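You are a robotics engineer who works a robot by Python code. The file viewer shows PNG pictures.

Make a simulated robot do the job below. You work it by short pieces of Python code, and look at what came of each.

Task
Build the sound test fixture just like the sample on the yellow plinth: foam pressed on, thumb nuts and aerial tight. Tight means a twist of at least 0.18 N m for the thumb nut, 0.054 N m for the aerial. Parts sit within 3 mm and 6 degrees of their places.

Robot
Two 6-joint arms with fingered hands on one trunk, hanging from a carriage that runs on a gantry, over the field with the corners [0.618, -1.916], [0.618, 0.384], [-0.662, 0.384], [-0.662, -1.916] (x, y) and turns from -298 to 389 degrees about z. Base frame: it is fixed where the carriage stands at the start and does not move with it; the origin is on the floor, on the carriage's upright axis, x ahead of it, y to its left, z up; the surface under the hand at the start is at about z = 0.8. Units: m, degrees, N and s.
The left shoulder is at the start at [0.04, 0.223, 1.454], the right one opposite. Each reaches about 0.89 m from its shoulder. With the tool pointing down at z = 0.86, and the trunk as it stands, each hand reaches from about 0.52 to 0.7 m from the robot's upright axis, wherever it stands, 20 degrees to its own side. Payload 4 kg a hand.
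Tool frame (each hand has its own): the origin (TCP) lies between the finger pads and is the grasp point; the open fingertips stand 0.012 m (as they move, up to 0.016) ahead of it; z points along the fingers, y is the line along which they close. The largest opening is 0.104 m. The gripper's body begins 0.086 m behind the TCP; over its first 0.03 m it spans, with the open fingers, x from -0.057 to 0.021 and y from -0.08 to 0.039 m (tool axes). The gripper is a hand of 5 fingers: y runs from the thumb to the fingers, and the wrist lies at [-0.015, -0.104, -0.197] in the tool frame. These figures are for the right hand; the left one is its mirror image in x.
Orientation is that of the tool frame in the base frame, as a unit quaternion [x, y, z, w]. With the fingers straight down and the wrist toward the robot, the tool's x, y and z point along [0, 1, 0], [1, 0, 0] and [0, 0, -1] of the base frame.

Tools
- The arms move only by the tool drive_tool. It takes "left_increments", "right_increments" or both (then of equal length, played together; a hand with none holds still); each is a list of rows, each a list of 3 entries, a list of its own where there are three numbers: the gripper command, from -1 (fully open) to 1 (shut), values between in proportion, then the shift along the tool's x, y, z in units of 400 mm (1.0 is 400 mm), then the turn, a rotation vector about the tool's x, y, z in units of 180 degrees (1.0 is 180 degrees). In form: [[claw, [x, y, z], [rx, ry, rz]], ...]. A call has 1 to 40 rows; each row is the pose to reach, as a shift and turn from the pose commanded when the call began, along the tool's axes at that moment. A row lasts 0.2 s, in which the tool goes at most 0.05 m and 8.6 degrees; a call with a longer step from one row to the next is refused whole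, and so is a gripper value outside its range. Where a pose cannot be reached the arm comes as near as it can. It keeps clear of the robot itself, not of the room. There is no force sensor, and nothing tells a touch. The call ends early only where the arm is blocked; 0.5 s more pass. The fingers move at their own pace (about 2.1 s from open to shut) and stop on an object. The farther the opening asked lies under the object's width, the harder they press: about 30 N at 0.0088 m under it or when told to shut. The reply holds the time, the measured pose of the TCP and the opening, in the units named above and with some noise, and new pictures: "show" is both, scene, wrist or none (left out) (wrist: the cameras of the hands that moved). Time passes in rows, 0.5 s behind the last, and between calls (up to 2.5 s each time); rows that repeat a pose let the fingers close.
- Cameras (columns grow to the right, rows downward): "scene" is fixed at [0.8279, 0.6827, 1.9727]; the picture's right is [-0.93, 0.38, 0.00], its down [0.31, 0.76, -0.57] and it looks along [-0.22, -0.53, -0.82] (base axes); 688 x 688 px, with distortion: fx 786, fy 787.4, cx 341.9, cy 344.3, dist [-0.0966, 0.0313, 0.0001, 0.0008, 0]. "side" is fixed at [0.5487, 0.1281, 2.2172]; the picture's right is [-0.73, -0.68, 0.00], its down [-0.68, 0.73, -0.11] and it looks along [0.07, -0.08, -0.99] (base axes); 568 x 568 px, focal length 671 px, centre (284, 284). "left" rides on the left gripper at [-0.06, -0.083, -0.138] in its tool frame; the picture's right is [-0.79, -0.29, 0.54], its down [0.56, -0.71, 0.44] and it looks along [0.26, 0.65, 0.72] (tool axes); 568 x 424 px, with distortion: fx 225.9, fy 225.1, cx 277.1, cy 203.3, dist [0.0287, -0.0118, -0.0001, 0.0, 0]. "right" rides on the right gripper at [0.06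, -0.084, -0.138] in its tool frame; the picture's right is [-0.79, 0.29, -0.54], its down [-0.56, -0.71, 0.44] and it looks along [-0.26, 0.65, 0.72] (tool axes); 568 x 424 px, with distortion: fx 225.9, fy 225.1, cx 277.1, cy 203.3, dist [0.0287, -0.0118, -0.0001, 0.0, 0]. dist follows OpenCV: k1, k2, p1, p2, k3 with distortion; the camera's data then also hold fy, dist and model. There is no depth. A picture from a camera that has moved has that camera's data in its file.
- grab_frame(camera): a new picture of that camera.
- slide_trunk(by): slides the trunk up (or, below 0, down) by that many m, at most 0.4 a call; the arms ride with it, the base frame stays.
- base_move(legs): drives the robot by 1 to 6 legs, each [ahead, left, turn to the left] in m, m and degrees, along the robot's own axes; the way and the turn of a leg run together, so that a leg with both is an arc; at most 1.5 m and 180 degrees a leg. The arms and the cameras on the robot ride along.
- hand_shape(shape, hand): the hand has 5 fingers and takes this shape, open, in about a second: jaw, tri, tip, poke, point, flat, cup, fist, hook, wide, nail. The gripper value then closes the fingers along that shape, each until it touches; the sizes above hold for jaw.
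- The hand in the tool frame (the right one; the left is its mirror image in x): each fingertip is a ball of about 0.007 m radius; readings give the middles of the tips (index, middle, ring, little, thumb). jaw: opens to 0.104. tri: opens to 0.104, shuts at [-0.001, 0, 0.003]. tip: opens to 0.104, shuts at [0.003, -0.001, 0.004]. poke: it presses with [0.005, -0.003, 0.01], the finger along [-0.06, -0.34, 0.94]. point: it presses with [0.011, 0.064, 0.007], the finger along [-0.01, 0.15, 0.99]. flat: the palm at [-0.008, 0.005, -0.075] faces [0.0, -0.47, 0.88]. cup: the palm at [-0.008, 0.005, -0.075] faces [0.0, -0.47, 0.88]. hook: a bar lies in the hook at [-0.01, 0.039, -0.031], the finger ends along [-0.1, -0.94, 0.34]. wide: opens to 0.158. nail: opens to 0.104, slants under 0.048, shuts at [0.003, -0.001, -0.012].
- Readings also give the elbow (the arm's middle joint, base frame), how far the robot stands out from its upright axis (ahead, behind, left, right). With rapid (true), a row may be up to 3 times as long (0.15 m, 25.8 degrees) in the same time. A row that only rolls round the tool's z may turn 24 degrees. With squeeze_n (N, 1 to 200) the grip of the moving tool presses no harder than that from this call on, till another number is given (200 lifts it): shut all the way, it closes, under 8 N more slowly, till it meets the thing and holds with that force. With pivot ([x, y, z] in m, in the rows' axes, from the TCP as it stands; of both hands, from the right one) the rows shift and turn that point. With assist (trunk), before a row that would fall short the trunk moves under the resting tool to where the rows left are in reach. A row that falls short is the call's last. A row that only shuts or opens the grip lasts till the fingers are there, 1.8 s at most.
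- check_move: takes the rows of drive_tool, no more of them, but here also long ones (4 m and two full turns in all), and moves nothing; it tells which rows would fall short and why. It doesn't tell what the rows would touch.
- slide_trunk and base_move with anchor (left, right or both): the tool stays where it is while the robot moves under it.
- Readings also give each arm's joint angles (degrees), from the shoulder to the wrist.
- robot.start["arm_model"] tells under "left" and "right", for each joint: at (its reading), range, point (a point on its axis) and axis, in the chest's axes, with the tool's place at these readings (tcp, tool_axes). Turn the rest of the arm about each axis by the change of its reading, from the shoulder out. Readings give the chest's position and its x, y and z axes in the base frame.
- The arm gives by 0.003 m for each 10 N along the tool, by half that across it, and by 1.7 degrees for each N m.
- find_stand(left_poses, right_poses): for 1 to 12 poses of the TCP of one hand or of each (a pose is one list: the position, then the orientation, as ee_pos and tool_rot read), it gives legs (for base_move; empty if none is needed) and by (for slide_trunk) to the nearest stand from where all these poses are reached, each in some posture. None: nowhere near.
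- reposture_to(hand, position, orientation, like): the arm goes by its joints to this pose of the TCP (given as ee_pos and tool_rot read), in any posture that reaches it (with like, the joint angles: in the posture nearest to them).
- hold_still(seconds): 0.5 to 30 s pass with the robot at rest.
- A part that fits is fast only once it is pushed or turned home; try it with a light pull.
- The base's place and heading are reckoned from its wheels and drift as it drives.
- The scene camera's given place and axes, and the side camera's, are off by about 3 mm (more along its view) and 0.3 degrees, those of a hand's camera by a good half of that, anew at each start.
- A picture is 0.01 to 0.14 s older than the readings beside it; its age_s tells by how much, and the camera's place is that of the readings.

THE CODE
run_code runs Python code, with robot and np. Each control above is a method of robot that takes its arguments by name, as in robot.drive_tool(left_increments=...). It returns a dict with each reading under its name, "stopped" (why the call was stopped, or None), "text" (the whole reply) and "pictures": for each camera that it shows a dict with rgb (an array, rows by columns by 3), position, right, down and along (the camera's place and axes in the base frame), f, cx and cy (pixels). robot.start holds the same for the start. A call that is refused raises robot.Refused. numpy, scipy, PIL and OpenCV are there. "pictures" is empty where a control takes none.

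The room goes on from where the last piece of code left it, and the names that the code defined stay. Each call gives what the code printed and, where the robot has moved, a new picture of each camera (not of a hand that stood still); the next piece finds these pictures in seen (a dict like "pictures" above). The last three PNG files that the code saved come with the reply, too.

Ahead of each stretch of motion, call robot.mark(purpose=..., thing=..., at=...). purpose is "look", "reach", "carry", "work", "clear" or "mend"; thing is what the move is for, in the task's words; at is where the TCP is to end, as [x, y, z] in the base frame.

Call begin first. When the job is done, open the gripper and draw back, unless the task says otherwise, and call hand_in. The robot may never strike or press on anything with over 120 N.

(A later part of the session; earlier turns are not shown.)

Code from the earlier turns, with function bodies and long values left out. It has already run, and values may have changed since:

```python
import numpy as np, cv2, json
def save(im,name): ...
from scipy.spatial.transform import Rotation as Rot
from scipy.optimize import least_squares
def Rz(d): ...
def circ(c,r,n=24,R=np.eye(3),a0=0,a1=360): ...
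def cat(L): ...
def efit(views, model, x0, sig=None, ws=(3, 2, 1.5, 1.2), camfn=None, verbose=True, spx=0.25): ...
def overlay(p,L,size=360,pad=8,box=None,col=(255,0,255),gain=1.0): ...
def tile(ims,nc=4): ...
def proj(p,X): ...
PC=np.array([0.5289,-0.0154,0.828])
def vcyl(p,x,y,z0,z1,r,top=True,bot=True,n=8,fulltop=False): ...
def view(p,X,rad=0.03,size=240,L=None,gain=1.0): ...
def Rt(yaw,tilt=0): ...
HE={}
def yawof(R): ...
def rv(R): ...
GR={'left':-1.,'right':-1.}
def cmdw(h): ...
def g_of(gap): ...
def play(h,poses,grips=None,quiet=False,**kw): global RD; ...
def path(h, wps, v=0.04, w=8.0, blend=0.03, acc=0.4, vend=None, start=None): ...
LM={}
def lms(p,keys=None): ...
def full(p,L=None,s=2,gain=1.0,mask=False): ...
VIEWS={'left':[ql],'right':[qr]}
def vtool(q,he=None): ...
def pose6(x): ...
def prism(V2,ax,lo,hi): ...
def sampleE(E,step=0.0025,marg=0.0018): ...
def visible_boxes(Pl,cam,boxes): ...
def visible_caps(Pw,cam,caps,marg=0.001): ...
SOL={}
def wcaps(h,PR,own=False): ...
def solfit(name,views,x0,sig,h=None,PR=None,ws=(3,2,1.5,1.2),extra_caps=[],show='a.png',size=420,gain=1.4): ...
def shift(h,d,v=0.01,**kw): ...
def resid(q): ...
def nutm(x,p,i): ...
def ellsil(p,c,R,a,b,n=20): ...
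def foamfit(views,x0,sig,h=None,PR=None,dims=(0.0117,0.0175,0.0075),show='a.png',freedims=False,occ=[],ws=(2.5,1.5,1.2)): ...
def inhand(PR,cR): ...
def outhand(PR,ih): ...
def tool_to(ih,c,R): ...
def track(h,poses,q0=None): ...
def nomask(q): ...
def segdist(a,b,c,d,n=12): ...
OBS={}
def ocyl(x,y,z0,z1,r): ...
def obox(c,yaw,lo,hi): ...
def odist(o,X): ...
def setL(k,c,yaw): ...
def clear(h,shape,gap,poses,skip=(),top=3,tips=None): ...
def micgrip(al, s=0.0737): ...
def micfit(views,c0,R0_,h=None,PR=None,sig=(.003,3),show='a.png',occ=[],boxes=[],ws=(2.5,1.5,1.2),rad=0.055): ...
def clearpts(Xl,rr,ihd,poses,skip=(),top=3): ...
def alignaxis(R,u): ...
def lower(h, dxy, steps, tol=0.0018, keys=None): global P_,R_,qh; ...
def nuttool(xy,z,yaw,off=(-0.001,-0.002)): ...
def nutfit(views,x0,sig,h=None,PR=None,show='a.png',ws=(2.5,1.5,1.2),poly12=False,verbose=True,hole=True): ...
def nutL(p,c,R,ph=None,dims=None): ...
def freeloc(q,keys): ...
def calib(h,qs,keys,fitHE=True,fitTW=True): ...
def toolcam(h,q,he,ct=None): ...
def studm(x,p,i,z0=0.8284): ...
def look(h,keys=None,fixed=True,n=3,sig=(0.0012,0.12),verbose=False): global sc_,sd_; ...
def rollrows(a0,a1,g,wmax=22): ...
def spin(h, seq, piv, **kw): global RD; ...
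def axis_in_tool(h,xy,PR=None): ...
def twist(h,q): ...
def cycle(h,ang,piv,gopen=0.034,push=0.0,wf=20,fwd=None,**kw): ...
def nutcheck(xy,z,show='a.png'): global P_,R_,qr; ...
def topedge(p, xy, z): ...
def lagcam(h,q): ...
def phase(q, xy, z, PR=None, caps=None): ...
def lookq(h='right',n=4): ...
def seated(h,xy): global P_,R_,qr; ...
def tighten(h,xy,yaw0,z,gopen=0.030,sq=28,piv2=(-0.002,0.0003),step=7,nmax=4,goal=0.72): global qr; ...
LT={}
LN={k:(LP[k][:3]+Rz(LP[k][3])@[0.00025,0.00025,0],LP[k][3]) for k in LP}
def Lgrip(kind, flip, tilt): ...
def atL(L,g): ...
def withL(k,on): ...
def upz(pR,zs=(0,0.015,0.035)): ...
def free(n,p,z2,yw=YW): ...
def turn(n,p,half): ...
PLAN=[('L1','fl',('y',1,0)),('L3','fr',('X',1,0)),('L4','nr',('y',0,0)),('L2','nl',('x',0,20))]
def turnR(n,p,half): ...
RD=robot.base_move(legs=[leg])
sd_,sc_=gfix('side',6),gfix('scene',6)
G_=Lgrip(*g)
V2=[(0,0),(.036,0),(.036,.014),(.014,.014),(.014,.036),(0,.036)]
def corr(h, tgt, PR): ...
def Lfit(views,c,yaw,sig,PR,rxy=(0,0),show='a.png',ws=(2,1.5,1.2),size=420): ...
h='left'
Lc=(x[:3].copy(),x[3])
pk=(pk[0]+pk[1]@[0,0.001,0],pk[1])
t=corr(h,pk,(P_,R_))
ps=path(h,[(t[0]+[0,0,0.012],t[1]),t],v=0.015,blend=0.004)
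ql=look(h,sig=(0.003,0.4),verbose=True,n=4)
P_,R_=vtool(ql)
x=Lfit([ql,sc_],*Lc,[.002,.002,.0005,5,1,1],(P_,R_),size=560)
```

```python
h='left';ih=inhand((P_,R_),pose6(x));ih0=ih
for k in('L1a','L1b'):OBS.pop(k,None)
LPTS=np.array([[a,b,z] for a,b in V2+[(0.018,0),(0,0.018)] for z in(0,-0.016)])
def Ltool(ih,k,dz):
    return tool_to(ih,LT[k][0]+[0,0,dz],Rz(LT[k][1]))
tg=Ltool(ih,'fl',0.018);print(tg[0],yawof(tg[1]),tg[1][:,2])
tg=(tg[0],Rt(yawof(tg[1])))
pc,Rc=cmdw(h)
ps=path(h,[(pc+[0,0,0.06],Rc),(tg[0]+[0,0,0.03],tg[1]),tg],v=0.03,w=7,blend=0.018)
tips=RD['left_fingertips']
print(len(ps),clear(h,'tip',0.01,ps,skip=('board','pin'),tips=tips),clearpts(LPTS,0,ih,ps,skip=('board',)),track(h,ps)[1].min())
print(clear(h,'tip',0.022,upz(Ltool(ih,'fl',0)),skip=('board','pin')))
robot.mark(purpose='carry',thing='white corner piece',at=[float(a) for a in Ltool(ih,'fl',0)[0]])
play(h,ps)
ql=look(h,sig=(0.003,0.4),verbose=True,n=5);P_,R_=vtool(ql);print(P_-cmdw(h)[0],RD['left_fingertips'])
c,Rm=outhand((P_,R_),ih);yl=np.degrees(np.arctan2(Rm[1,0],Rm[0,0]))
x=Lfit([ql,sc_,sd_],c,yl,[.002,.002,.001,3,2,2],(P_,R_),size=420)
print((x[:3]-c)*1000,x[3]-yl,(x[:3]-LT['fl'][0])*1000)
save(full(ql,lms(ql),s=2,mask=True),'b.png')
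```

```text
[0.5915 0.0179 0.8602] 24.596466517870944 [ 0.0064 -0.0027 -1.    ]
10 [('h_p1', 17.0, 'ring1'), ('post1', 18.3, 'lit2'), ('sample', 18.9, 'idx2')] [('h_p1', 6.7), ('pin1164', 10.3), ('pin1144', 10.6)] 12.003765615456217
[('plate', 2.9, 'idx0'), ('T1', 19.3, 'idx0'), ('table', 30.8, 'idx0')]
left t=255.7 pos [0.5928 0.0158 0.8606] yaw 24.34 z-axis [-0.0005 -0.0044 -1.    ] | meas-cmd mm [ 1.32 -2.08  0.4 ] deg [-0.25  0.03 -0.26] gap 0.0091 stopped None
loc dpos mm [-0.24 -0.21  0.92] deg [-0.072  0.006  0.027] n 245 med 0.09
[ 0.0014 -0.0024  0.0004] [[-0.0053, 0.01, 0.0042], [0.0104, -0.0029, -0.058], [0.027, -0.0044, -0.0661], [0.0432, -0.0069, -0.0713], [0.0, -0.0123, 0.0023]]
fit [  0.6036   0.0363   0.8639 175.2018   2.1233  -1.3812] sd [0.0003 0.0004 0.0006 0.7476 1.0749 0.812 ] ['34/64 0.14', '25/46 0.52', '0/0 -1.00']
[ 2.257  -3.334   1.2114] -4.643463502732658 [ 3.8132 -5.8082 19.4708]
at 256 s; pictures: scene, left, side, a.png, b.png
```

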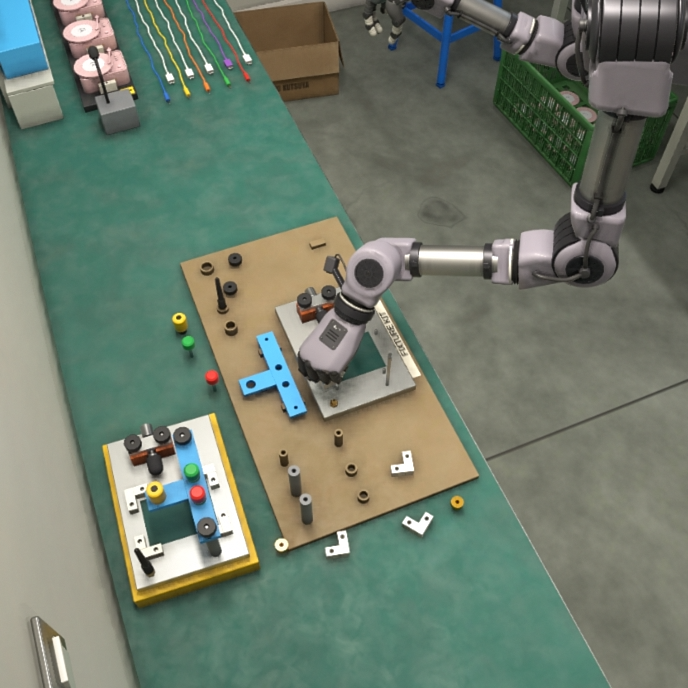

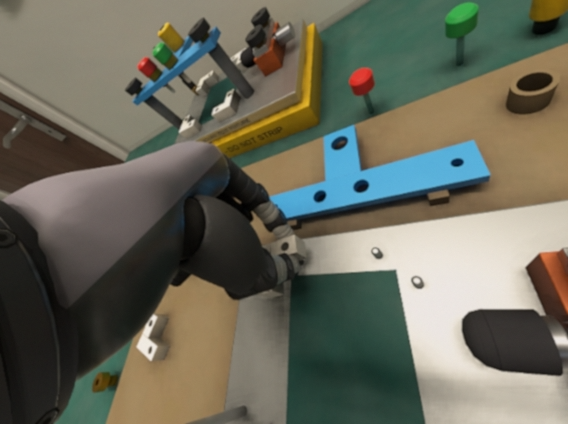

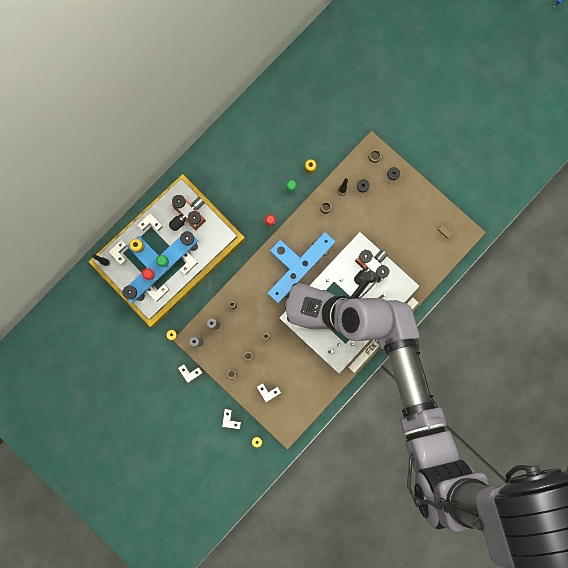

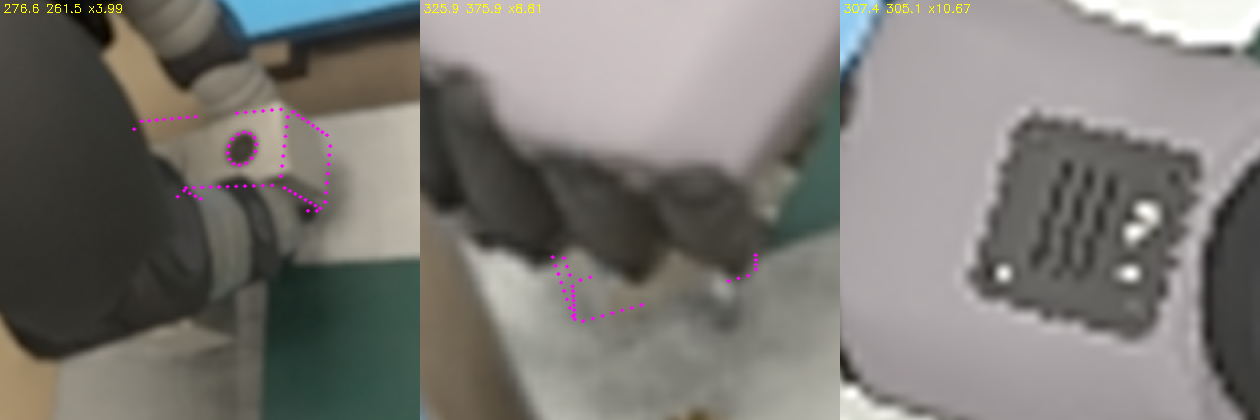

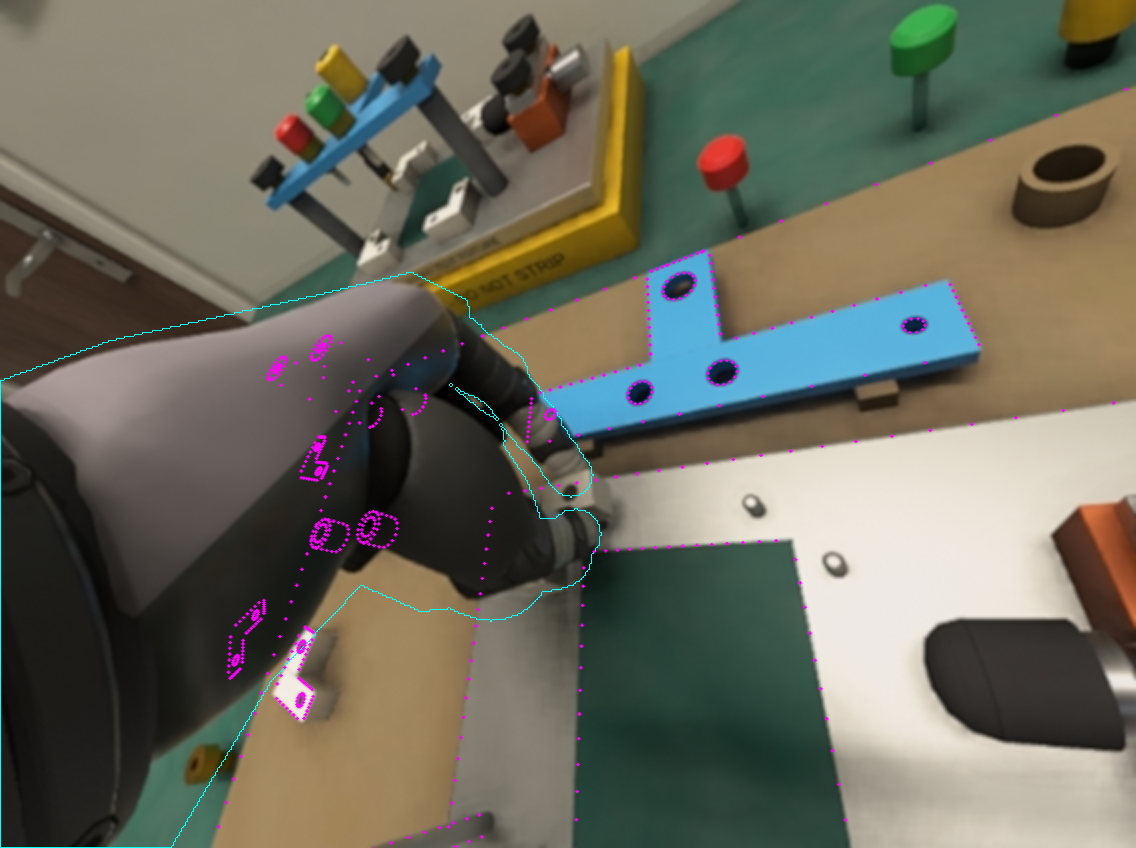

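```python
q2=look(h,sig=(0.003,0.4),verbose=True,n=10);P_,R_=vtool(q2);print(RD['left_fingertips'])
im=overlay(q2,[],1000,box=(280,262,45),gain=1.0).astype(float)
save(np.clip((im-25)*1.7,0,255),'a.png')
save(view(sc_,LT['fl'][0]+[-0.015,-0.015,0.01],0.04,700,gain=1.0),'b.png')
```

```text
loc dpos mm [-0.24 -0.21  0.93] deg [-0.073  0.006  0.027] n 245 med 0.09
[[-0.0053, 0.01, 0.0042], [0.0104, -0.0029, -0.058], [0.027, -0.0044, -0.0661], [0.0432, -0.0069, -0.0713], [0.0, -0.0123, 0.0023]]
at 256 s; pictures: a.png, b.png
```

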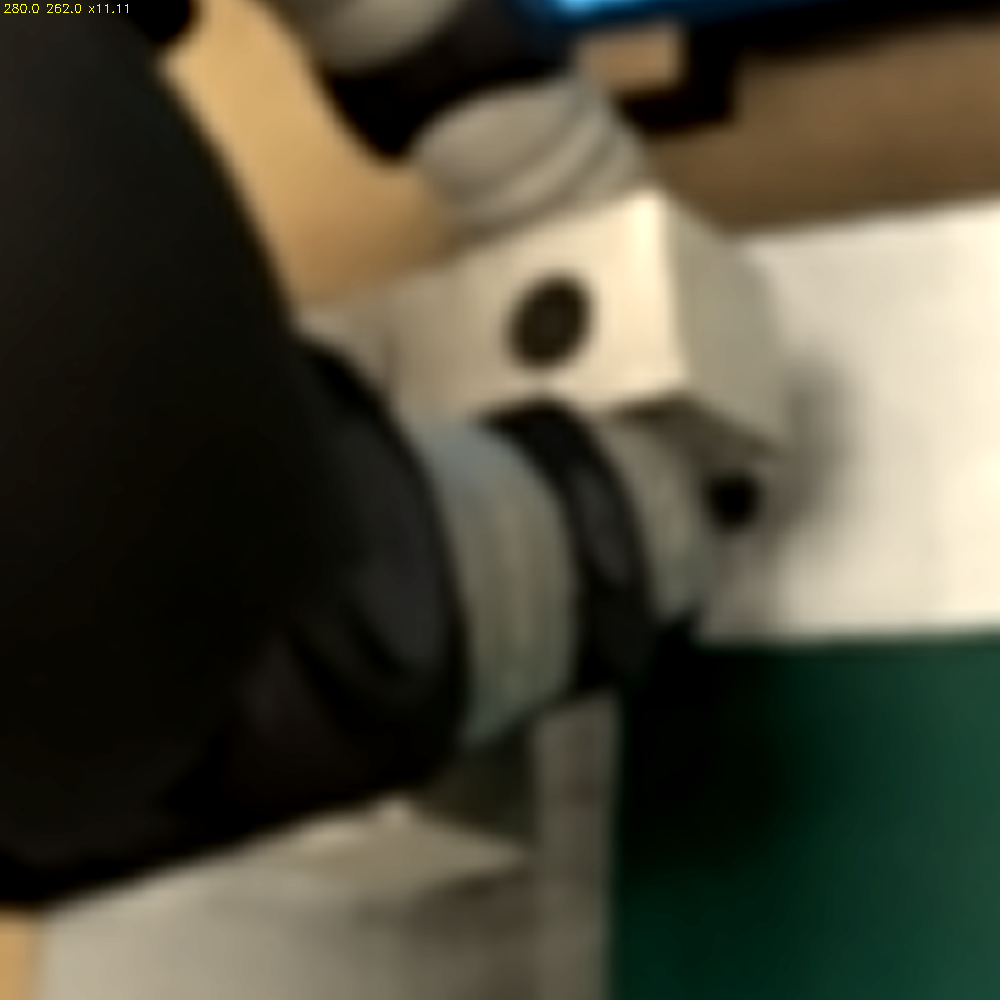

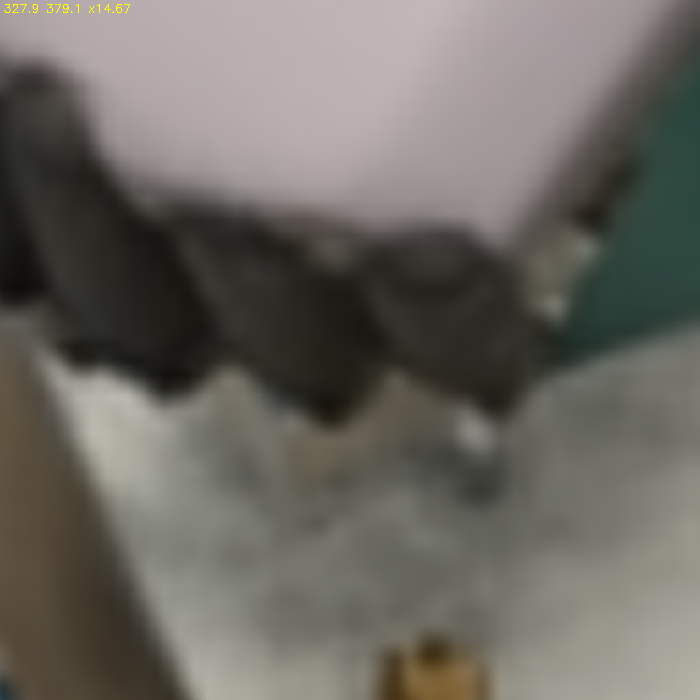

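```python
def Lpnp(q,pts,box,size,x0):
    s=size/(2*box[2]);X=np.array([a for a,b in pts])*1e-3;uv=(np.array([b for a,b in pts],float)-size/2)/s+box[:2]
    def r(x):
        c,R=pose6(x);return np.r_[(proj(q,X@R.T+c)-uv).ravel(),(x[2]-x0[2])/0.003]
    s_=least_squares(r,x0,x_scale=[1e-3]*3+[1]*3);print(s_.x,np.abs(s_.fun).max());return s_.x
x=Lpnp(q2,[((0,36,0),(662,190)),((14,36,0),(690,392)),((14,36,-16),(785,455)),((0,36,-16),(768,270)),((7,27,0),(550,322)),((36,14,0),(400,803)),((36,14,-16),(535,855))],np.array([280,262,45.]),1000,np.array([*c,yl,0,0]))
def Lfit(views,x0,sig,PR,show='a.png',ws=(1.5,1.2),size=420,shrink=0.0015):
    # the finger capsules are fatter than the real fingers: shrink them for visibility
    Pl,Tl=cat(SOL['L']['L']);x=np.array(x0,float)
    for it in range(2):
        c_,R__=pose6(x);sel=[]
        for p in views:
            own=p.get('h')=='left';caps=wcaps('left',PR,own=own)
            if own: caps=[(a,b,r-(0.003 if i<2 else 0)) for i,(a,b,r) in enumerate(caps)]
            sel.append(visible_boxes(Pl,R__.T@(p['position']-c_),SOL['L']['B'])&visible_caps(Pl@R__.T+c_,p['position'],caps,0.0003))
        def md(x,p,i):
            c,R=pose6(x);return [(Pl[sel[i]]@R.T+c,Tl[sel[i]]@R.T)]
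        x=efit([nomask(v) for v in views],md,x0 if it==0 else x,sig,ws=ws,verbose=it==1)
    if show:
        c_,R__=pose6(x);ims=[]
        for i,p in enumerate(views):
            p2=dict(p,f32=np.clip((p['f32']-20)*(1.6 if p.get('h') else 1.1),0,255));ims.append(view(p2,c_+R__@[.018,.018,-.008],0.036,size,md(x,p,i)))
        save(tile(ims,3),show)
    return x
x=Lfit([q2],x,[.002,.002,.002,3,3,3],(P_,R_),size=900)
print((x[:3]-LT['fl'][0])*1000)
ihn=inhand((P_,R_),pose6(x));print(ihn[0],ih0[0],ihn[1],ih0[1])
```

```text
[  0.5987   0.0394   0.8626 188.2926  -1.6059  -0.8635] 0.5723264442469826
fit [  0.598    0.0393   0.8623 189.018    0.1476  -1.8449] sd [0.0002 0.0003 0.0007 0.4326 0.7368 0.6609] ['69/83 0.15']
[-1.8293 -2.8379 17.8834]
[ 0.0197  0.0145 -0.0018] [ 0.0186  0.0177 -0.0022] [[ 0.264  -0.9644 -0.0122]
 [-0.9641 -0.2643  0.0278]
 [-0.0301  0.0044 -0.9995]] [[ 0.4146 -0.91   -0.0051]
 [-0.91   -0.4146  0.0047]
 [-0.0064  0.0027 -1.    ]]
at 256 s; pictures: a.png
```

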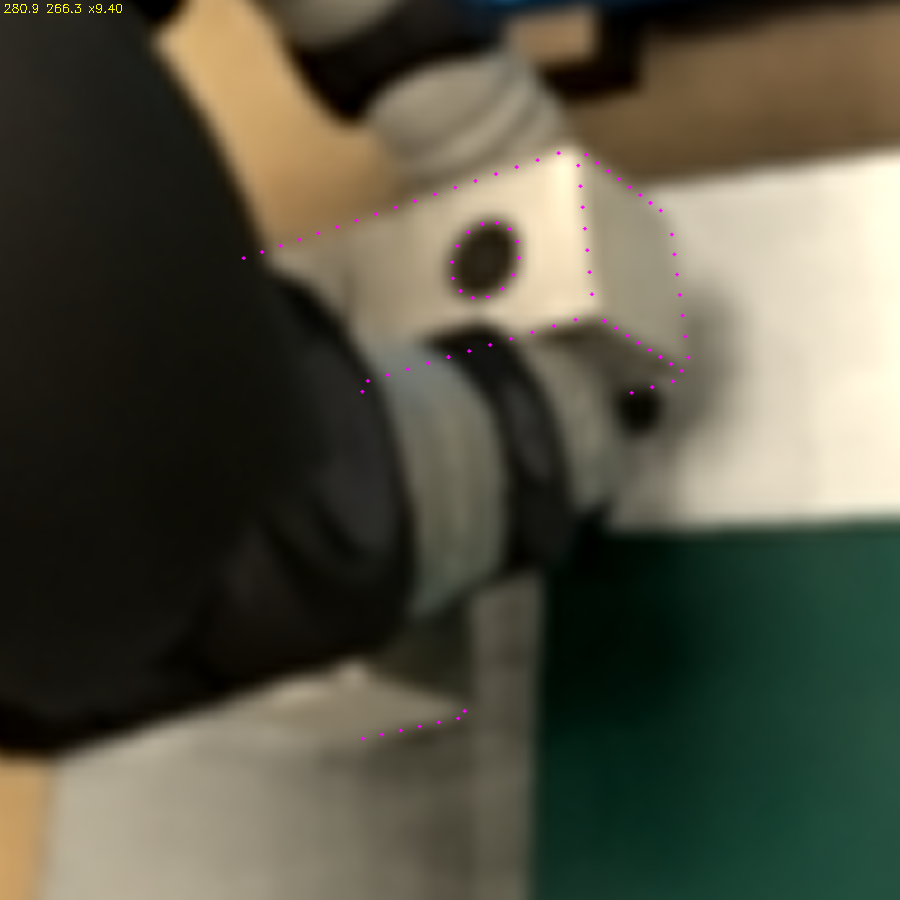

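```python
qs=[VIEWS['left'][i] for i in (1,2,3,4,6)]
keys=['plate','T','board','L2','L3','L4','nutA','nutB','h_b1','h_b2','studLR','studLL']
(he,tw),e=calib('left',qs,keys);print(e.round(2))
f,Cv=freeloc(q2,keys);print('free-vs-prior',(f['position']-q2['position'])*1000,np.sqrt(np.diag(Cv))*1000)
PINS={(a,b):np.r_[PC[:2],0]+Rz(0.1)@[a,b,0] for a,b in [(sx*u,sy*v) for sx in(1,-1) for sy in(1,-1) for u,v in((.064,.0304),(.044,.0504))]}
def pinL(p,xy,r=0.0028,z1=0.8394): return vcyl(p,xy[0],xy[1],0.8284,z1,r,n=5)
ims=[]
for v,ks in ((q2,[(.064,-.0304),(.044,-.0504)]),(VIEWS['left'][2],[(.064,-.0304),(.064,.0304)])):
    for k in ks: ims.append(view(v,PINS[k]+[0,0,0.834],0.012,300,pinL(v,PINS[k])))
for i in (3,5,17,19):
    v=VIEWS['right'][i]
    k=min(PINS,key=lambda k:np.linalg.norm(PINS[k]+[0,0,.83]-v['position'])+(1 if not(10<proj(v,PINS[k]+[0,0,.83])[0][0]<558 and 10<proj(v,PINS[k]+[0,0,.83])[0][1]<414 and not v['mask'][int(proj(v,PINS[k]+[0,0,.83])[0][1]),int(proj(v,PINS[k]+[0,0,.83])[0][0])]) else 0))
    ims.append(view(v,PINS[k]+[0,0,0.834],0.012,300,pinL(v,PINS[k])))
save(tile(ims,4),'a.png')
```

```text
dHE mm [ 0.43  0.09 -0.58] deg [0.005 0.056 0.087] dTW [0.28 0.56 0.14] 0.153 sd [1.1  0.93 1.27 2.03 1.88 2.27 0.79 0.81 1.47 2.94] rms 0.82 0.95
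[[ 0.01  0.04  0.07  0.11  0.05 -0.09]
 [ 0.97 -0.43 -0.71  0.11 -0.04  0.02]
 [-0.5   0.4  -0.91  0.01  0.3   0.06]
 [ 1.36  0.92  1.18 -0.46  0.25 -0.  ]
 [-0.35 -0.14  0.66 -0.07 -0.04 -0.04]]
free-vs-prior [0.0039 0.0234 0.0253] [0.2909 0.2627 0.3087 1.3349 1.6581 0.5924]
at 256 s; pictures: a.png
```

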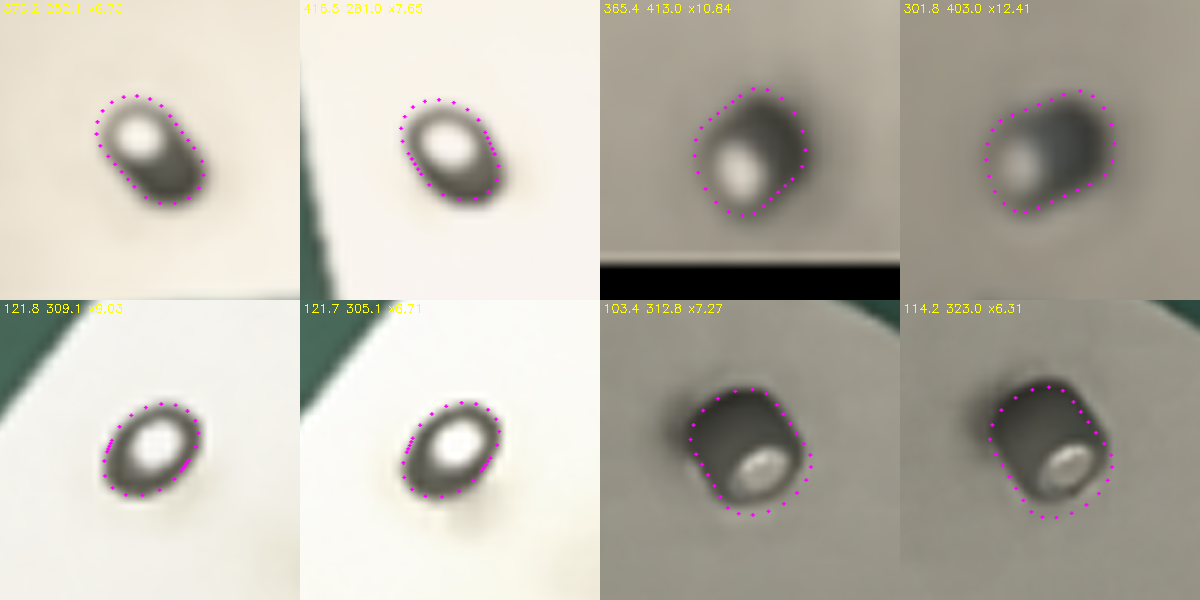

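```python
h='left';HE[h]=he;TW=[tw[0],tw[1]]
P_,R_=vtool(q2);ih=inhand((P_,R_),pose6(x))
def Lerr(x,k):
    c,R=pose6(x);o=[]
    for hl in((.027,.007),(.007,.027)):
        o.append(c+R@[*hl,-0.016]-(LT[k][0]+Rz(LT[k][1])@[*hl,-0.016]))
    return np.array(o)*1000
def Lmeasure(k,sig=(.001,.001,.0005,1.5,1,1),n=6,ws=(1.5,1.2),views=(),show='a.png',size=700):
    global ql,P_,R_,x,ih
    ql=look('left',sig=(0.003,0.4),n=n);P_,R_=vtool(ql);c,Rm=outhand((P_,R_),ih);yl=np.degrees(np.arctan2(Rm[1,0],Rm[0,0]));r_=rv(Rz(-yl)@Rm)
    x=Lfit([ql]+[globals()[v] for v in views],[*c,yl,r_[0],r_[1]],sig,(P_,R_),ws=ws,size=size,show=show)
    print('slip',((x[:3]-c)*1000).round(2),(x[3:]-[yl,r_[0],r_[1]]).round(2),'holes-pins mm',Lerr(x,k).round(2).tolist(),'tips',np.array(RD['left_fingertips'])[[0,4]].ravel()*1000)
    ih=inhand((P_,R_),pose6(x))
tg=tool_to(ih,LT['fl'][0]+[0,0,0.0135],Rz(LT['fl'][1])@Rot.from_rotvec(np.radians([0,-0.6,0])).as_matrix())
t=corr(h,tg,(P_,R_));print(t[0]-cmdw(h)[0],rv(t[1]@cmdw(h)[1].T))
play(h,path(h,[t],v=0.01,w=5))
Lmeasure('fl')
```

```text
[-0.0017  0.0039 -0.0046] [ 0.2463 -1.2305 -8.9184]
left t=256.9 pos [0.59   0.0216 0.8556] yaw 15.68 z-axis [ 0.0184  0.0011 -0.9998] | meas-cmd mm [-0.03 -0.84 -0.18] deg [-0.08  0.19 -0.15] gap 0.0089 stopped None
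fit [   0.5991    0.0436    0.8583 -181.8701   -0.2806   -0.5226] sd [0.0002 0.0003 0.0004 0.4029 0.5002 0.5798] ['65/84 0.10']
slip [ 0.96  0.24 -0.06] [-2.34 -0.3   0.11] holes-pins mm [[-1.04, 2.53, 14.08], [-1.74, 1.85, 13.8]] tips [ -5.3  10.    4.2   1.2 -12.2   3. ]
at 257 s; pictures: scene, left, side, a.png
```

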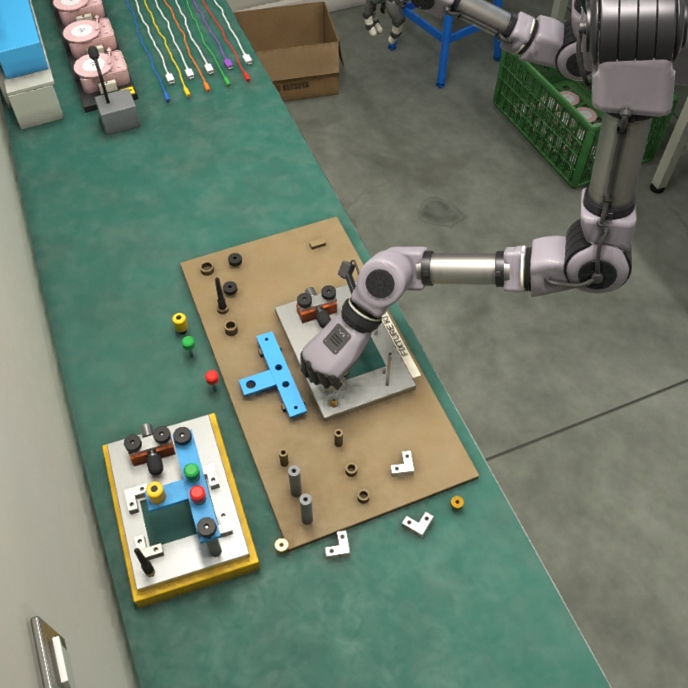

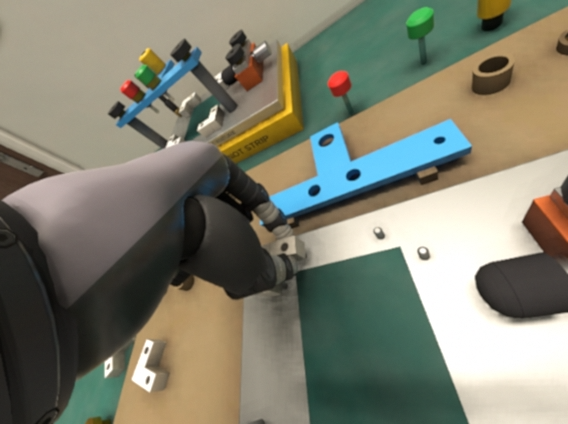

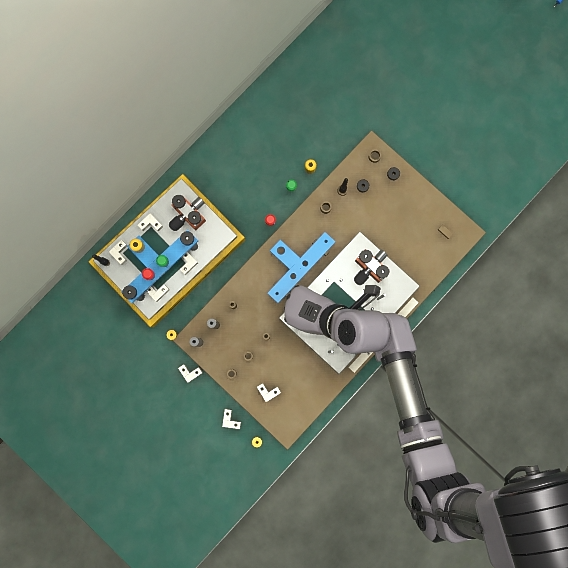

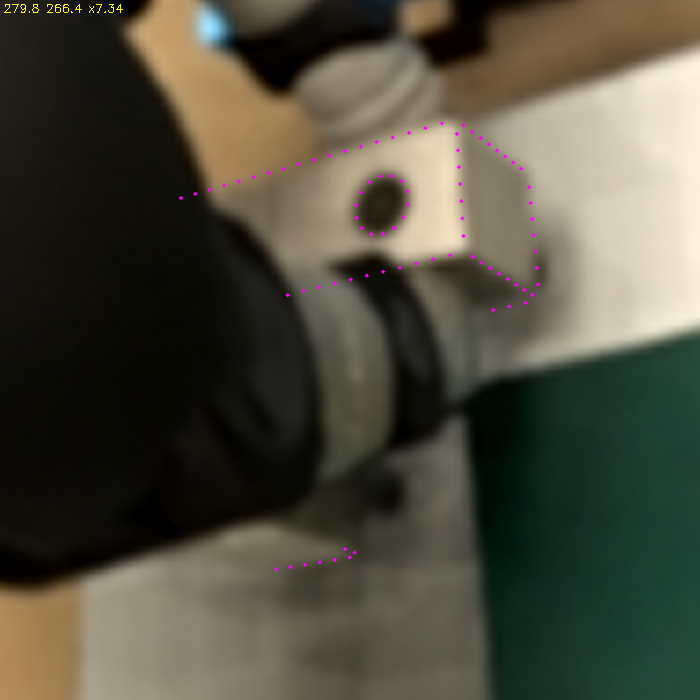

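```python
def Lcorr(k,dz,gain=1.0):
    # keep the present tilt, put the holes over the pins
    e=Lerr(x,k)/1000;c,R=pose6(x);dy=(LT[k][1]-x[3]+180)%360-180
    mid=c+R@[.017,.017,-.016];d=np.r_[-e[:,:2].mean(0)*gain,dz-e[:,2].mean()]
    return mid+d+Rz(dy)@(P_-mid),Rz(dy)@R_
t=corr(h,Lcorr('fl',0.013),(P_,R_));print(t[0]-cmdw(h)[0],rv(t[1]@cmdw(h)[1].T))
play(h,path(h,[t],v=0.01,w=5))
Lmeasure('fl')
```

```text
[ 0.0016 -0.0019 -0.0009] [-0.     -0.      1.9701]
left t=257.4 pos [0.592  0.0199 0.8542] yaw 17.56 z-axis [ 0.02    0.0003 -0.9998] | meas-cmd mm [ 0.38 -0.65 -0.64] deg [-0.17  0.09 -0.24] gap 0.0089 stopped None
fit [  0.6      0.042    0.8572 179.4526  -0.1692  -0.9445] sd [0.0002 0.0003 0.0004 0.3936 0.4959 0.5832] ['62/83 0.10']
slip [ 0.08 -0.05 -0.02] [-0.23  0.08 -0.32] holes-pins mm [[-0.12, 0.24, 13.25], [-0.35, 0.01, 12.86]] tips [ -5.3  10.    4.2   1.2 -12.2   3. ]
at 257 s; pictures: scene, side, a.png
```

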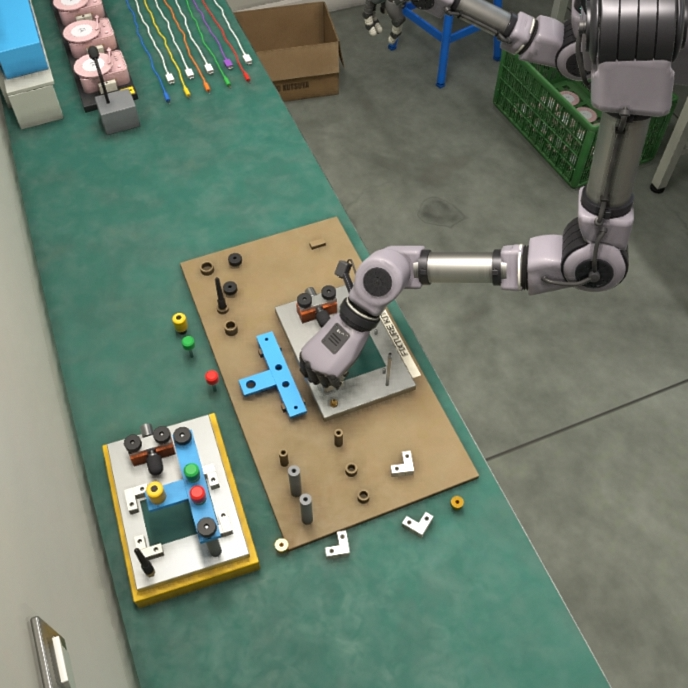

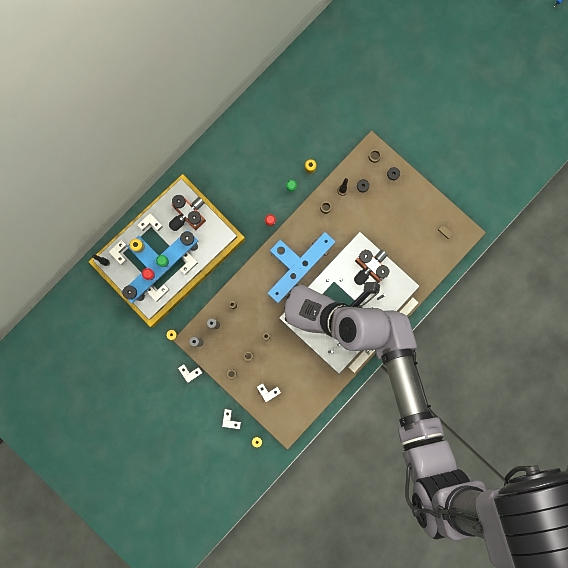

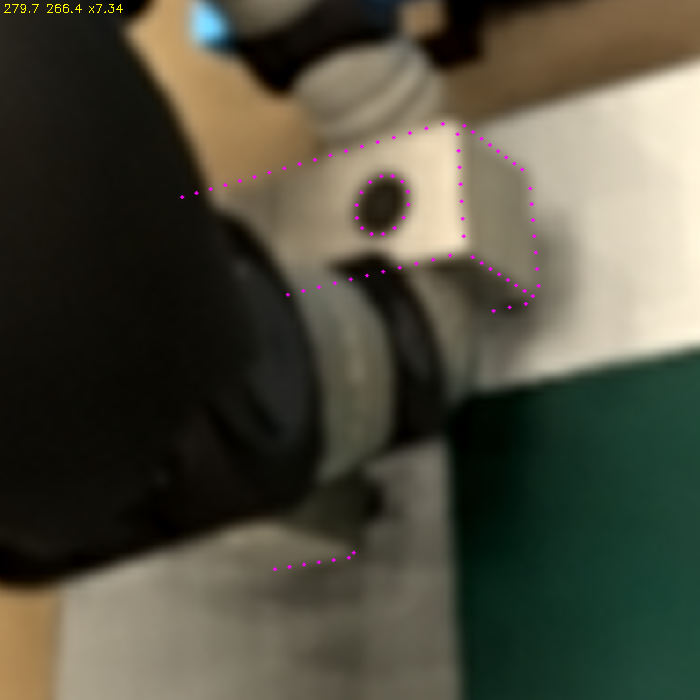

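```python
shift(h,[0.0002,-0.0001,-0.0065],v=0.003)
Lmeasure('fl',sig=(.001,.001,.001,2,3,3),ws=(2,1.5,1.2))
```

```text
left t=258.4 pos [0.5912 0.02   0.8476] yaw 17.56 z-axis [ 0.02    0.0003 -0.9998] | meas-cmd mm [-0.62 -0.45 -0.74] deg [-0.17  0.09 -0.24] gap 0.0089 stopped None
fit [  0.5999   0.0429   0.8503 179.3257   0.112   -1.2141] sd [0.0003 0.0003 0.0006 0.4447 0.5015 0.6526] ['67/83 0.10']
slip [ 0.06 -0.   -0.22] [-0.11  0.37 -0.28] holes-pins mm [[-0.28, 1.11, 6.47], [-0.56, 0.84, 6.08]] tips [ -5.3  10.    4.2   1.2 -12.2   3. ]
at 258 s; pictures: scene, left, side, a.png
```

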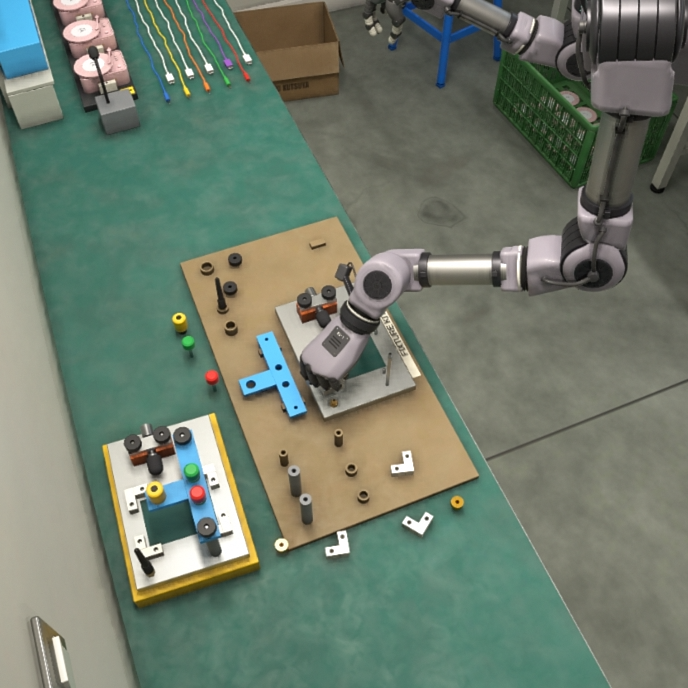

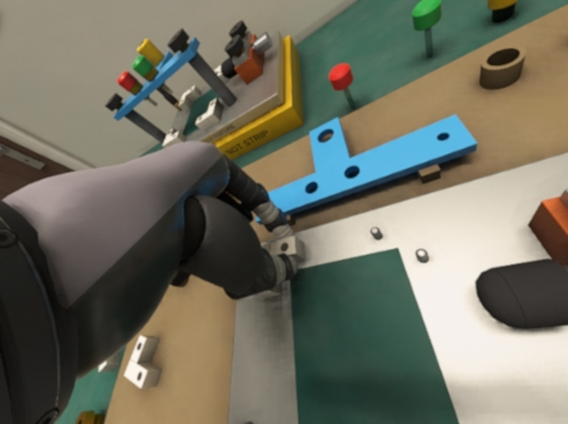

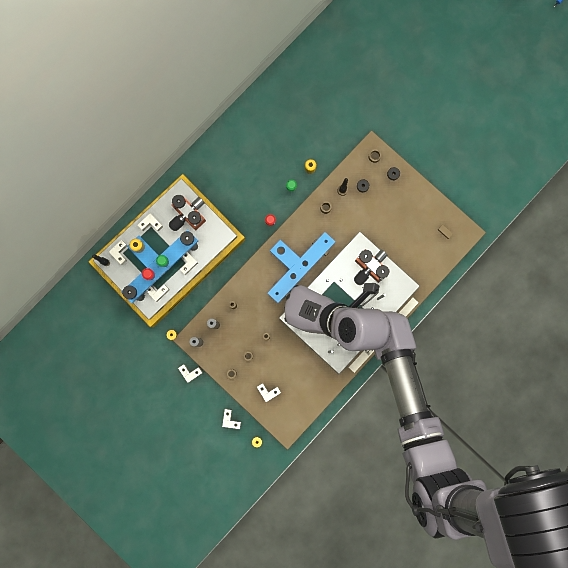

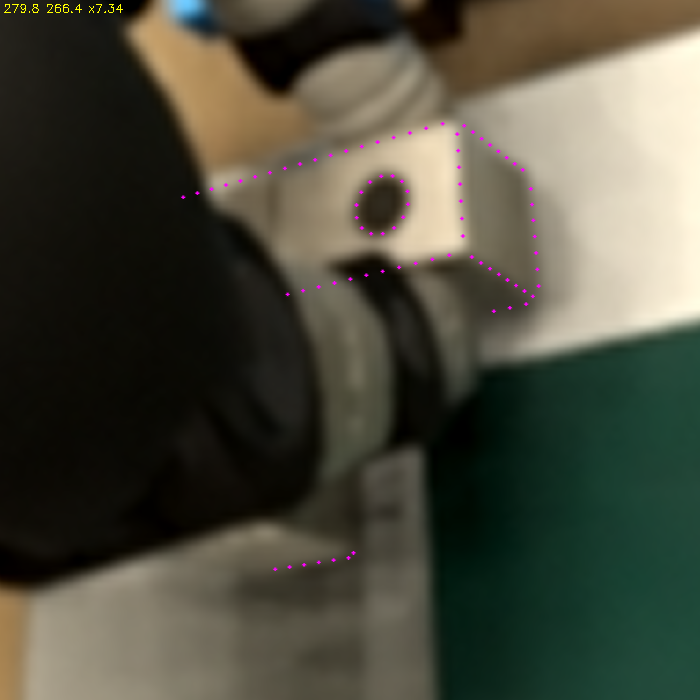

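```python
def Lnext(i,via,gap_rel,hov=0.018,extra=0.011,v=0.04,dry=False):
    # let go, rise, and go to the hover over the next corner
    global G_,pk,ql,P_,R_
    a,b,g=PLAN[i];G_=Lgrip(*g);pk=atL(LN[a],G_);pk=(pk[0]+pk[1]@[0,0.001,0],pk[1])
    pc,Rc=cmdw('left');up_=pc+[0,0,0.022]
    ps=path('left',[(pc+[0,0,via[0]],Rc)]+via[2:]+[(pk[0]+[0,0,via[1]],pk[1]),(pk[0]+[0,0,hov],pk[1])],v=v,w=8,blend=0.022)
    gs=[g_of(gap_rel) if np.linalg.norm(p-pc)<0.02 else g_of(G_[2]+extra) for p,R in ps]
    print(len(ps),clear('left','tip',max(gap_rel,G_[2]+extra),[pp for pp in ps if np.linalg.norm(pp[0]-pc)>0.02],skip=(a,'pin'),top=3),track('left',ps+[pk])[1].min())
    if dry: return
    robot.mark(purpose='clear',thing='white corner piece',at=[float(z) for z in up_])
    play('left',[(pc,Rc)],[g_of(gap_rel)],quiet=True);print('released',RD['left_finger_gap'])
    robot.mark(purpose='reach',thing='white corner piece',at=[float(z) for z in pk[0]])
    play('left',ps,gs)
    ql=look('left',sig=(0.003,0.4),verbose=True,n=4);P_,R_=vtool(ql);print(P_-cmdw('left')[0],RD['left_fingertips'])
shift(h,[0.0,-0.0003,-0.0058],v=0.004)
Lmeasure('fl',sig=(.001,.001,.001,2,3,3),ws=(2,1.5,1.2),show=None)
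withL('fl',True)
Lnext(1,[0.05,0.06],0.022,dry=True)
```

```text
left t=259.5 pos [0.592  0.0201 0.8424] yaw 17.56 z-axis [ 0.0172 -0.0002 -0.9999] | meas-cmd mm [ 0.18 -0.05 -0.14] deg [-0.2   0.25 -0.24] gap 0.0092 stopped None
fit [  0.6      0.0432   0.8449 180.906   -1.0751  -0.5787] sd [0.0003 0.0003 0.0005 0.4343 0.3998 0.5301] ['68/82 0.10']
slip [-0.16  0.53 -0.22] [ 1.56 -1.21  0.66] holes-pins mm [[0.18, 0.98, 0.69], [0.45, 1.26, 0.12]] tips [ -5.3  10.    4.2   1.2 -12.2   3. ]
11 [('board', 20.5, 'th0'), ('table', 20.7, 'idx0'), ('bush2', 21.7, 'th0')] 22.736163102201616
at 259 s; pictures: scene, left, side
```

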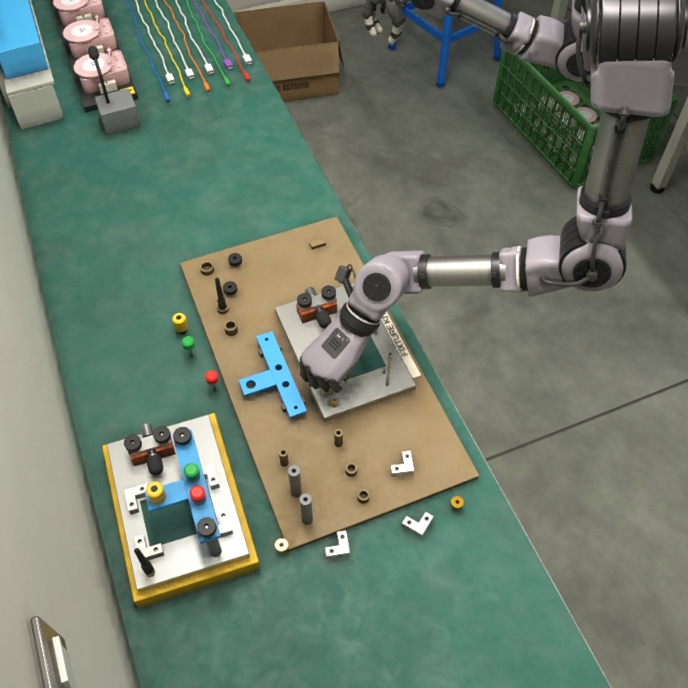

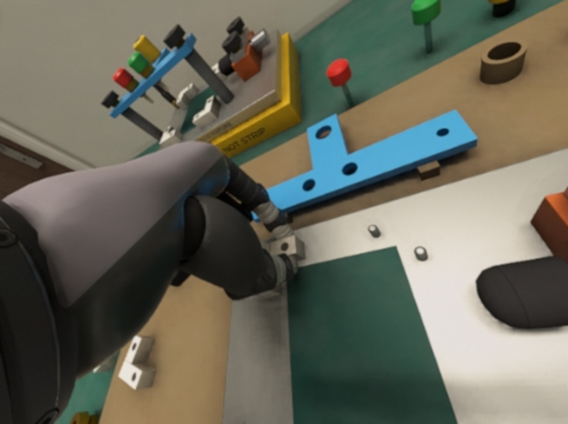

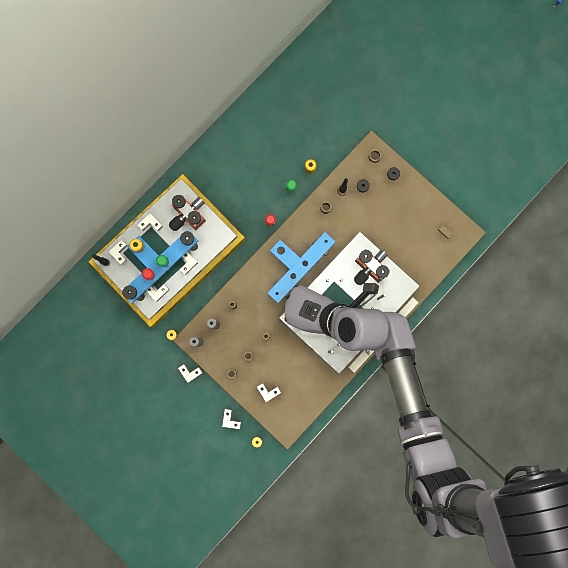

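```python
Lnext(1,[0.05,0.06],0.022)
def Lcheck(k,views):
    c,yw=LT[k];xx=solfit('L',views,[*c,yw,0,0],[.002,.002,.002,3,1,1],ws=(2,1.5,1.2),show='b.png',size=360,gain=1.0);print(k,'off mm',((xx[:3]-c)*1000).round(2),round(xx[3]-yw,2));return xx
Lcheck('fl',[sd_,sc_])
x=Lfit([ql],[*LN['L3'][0],LN['L3'][1],0,0],[.002,.002,.0003,2,.01,.01],(P_,R_),ws=(2,1.5,1.2),size=700);print((x[:3]-LN['L3'][0])*1000,x[3]-LN['L3'][1])
```

```text
11 [('board', 20.5, 'th0'), ('table', 20.7, 'idx0'), ('bush2', 21.7, 'th0')] 22.736163102201616
released 0.022
left t=263.7 pos [0.5344 0.3087 0.8317] yaw 44.87 z-axis [-0.0034 -0.0029 -1.    ] | meas-cmd mm [ 1.28  0.07 -0.54] deg [-0.17  0.19 -0.1 ] gap 0.0451 stopped None
loc dpos mm [ 0.99 -0.36  1.55] deg [-0.17   0.071 -0.072] n 310 med 0.20
[ 0.0025 -0.0009  0.0008] [[-0.0081, 0.0288, 0.0038], [0.0099, -0.0045, -0.0474], [0.0253, -0.0071, -0.0559], [0.0422, -0.0104, -0.061], [-0.0005, -0.0303, 0.0026]]
fit [  0.5989   0.0414   0.8428 181.2899   2.8834   0.8067] sd [0.0001 0.0001 0.0003 0.2515 0.3827 0.3994] ['128/172 0.47', '158/160 0.14']
fl off mm [-0.85 -0.75 -1.58] 1.19
fit [   0.5458    0.3207    0.8175 -144.7494   -0.0008    0.0007] sd [0.0001 0.0001 0.0002 0.1478 0.01   0.01  ] ['124/159 0.13']
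[ 0.0108 -0.5099  0.8289] -0.26122778700255367
at 264 s; pictures: scene, left, side, b.png, a.png
```

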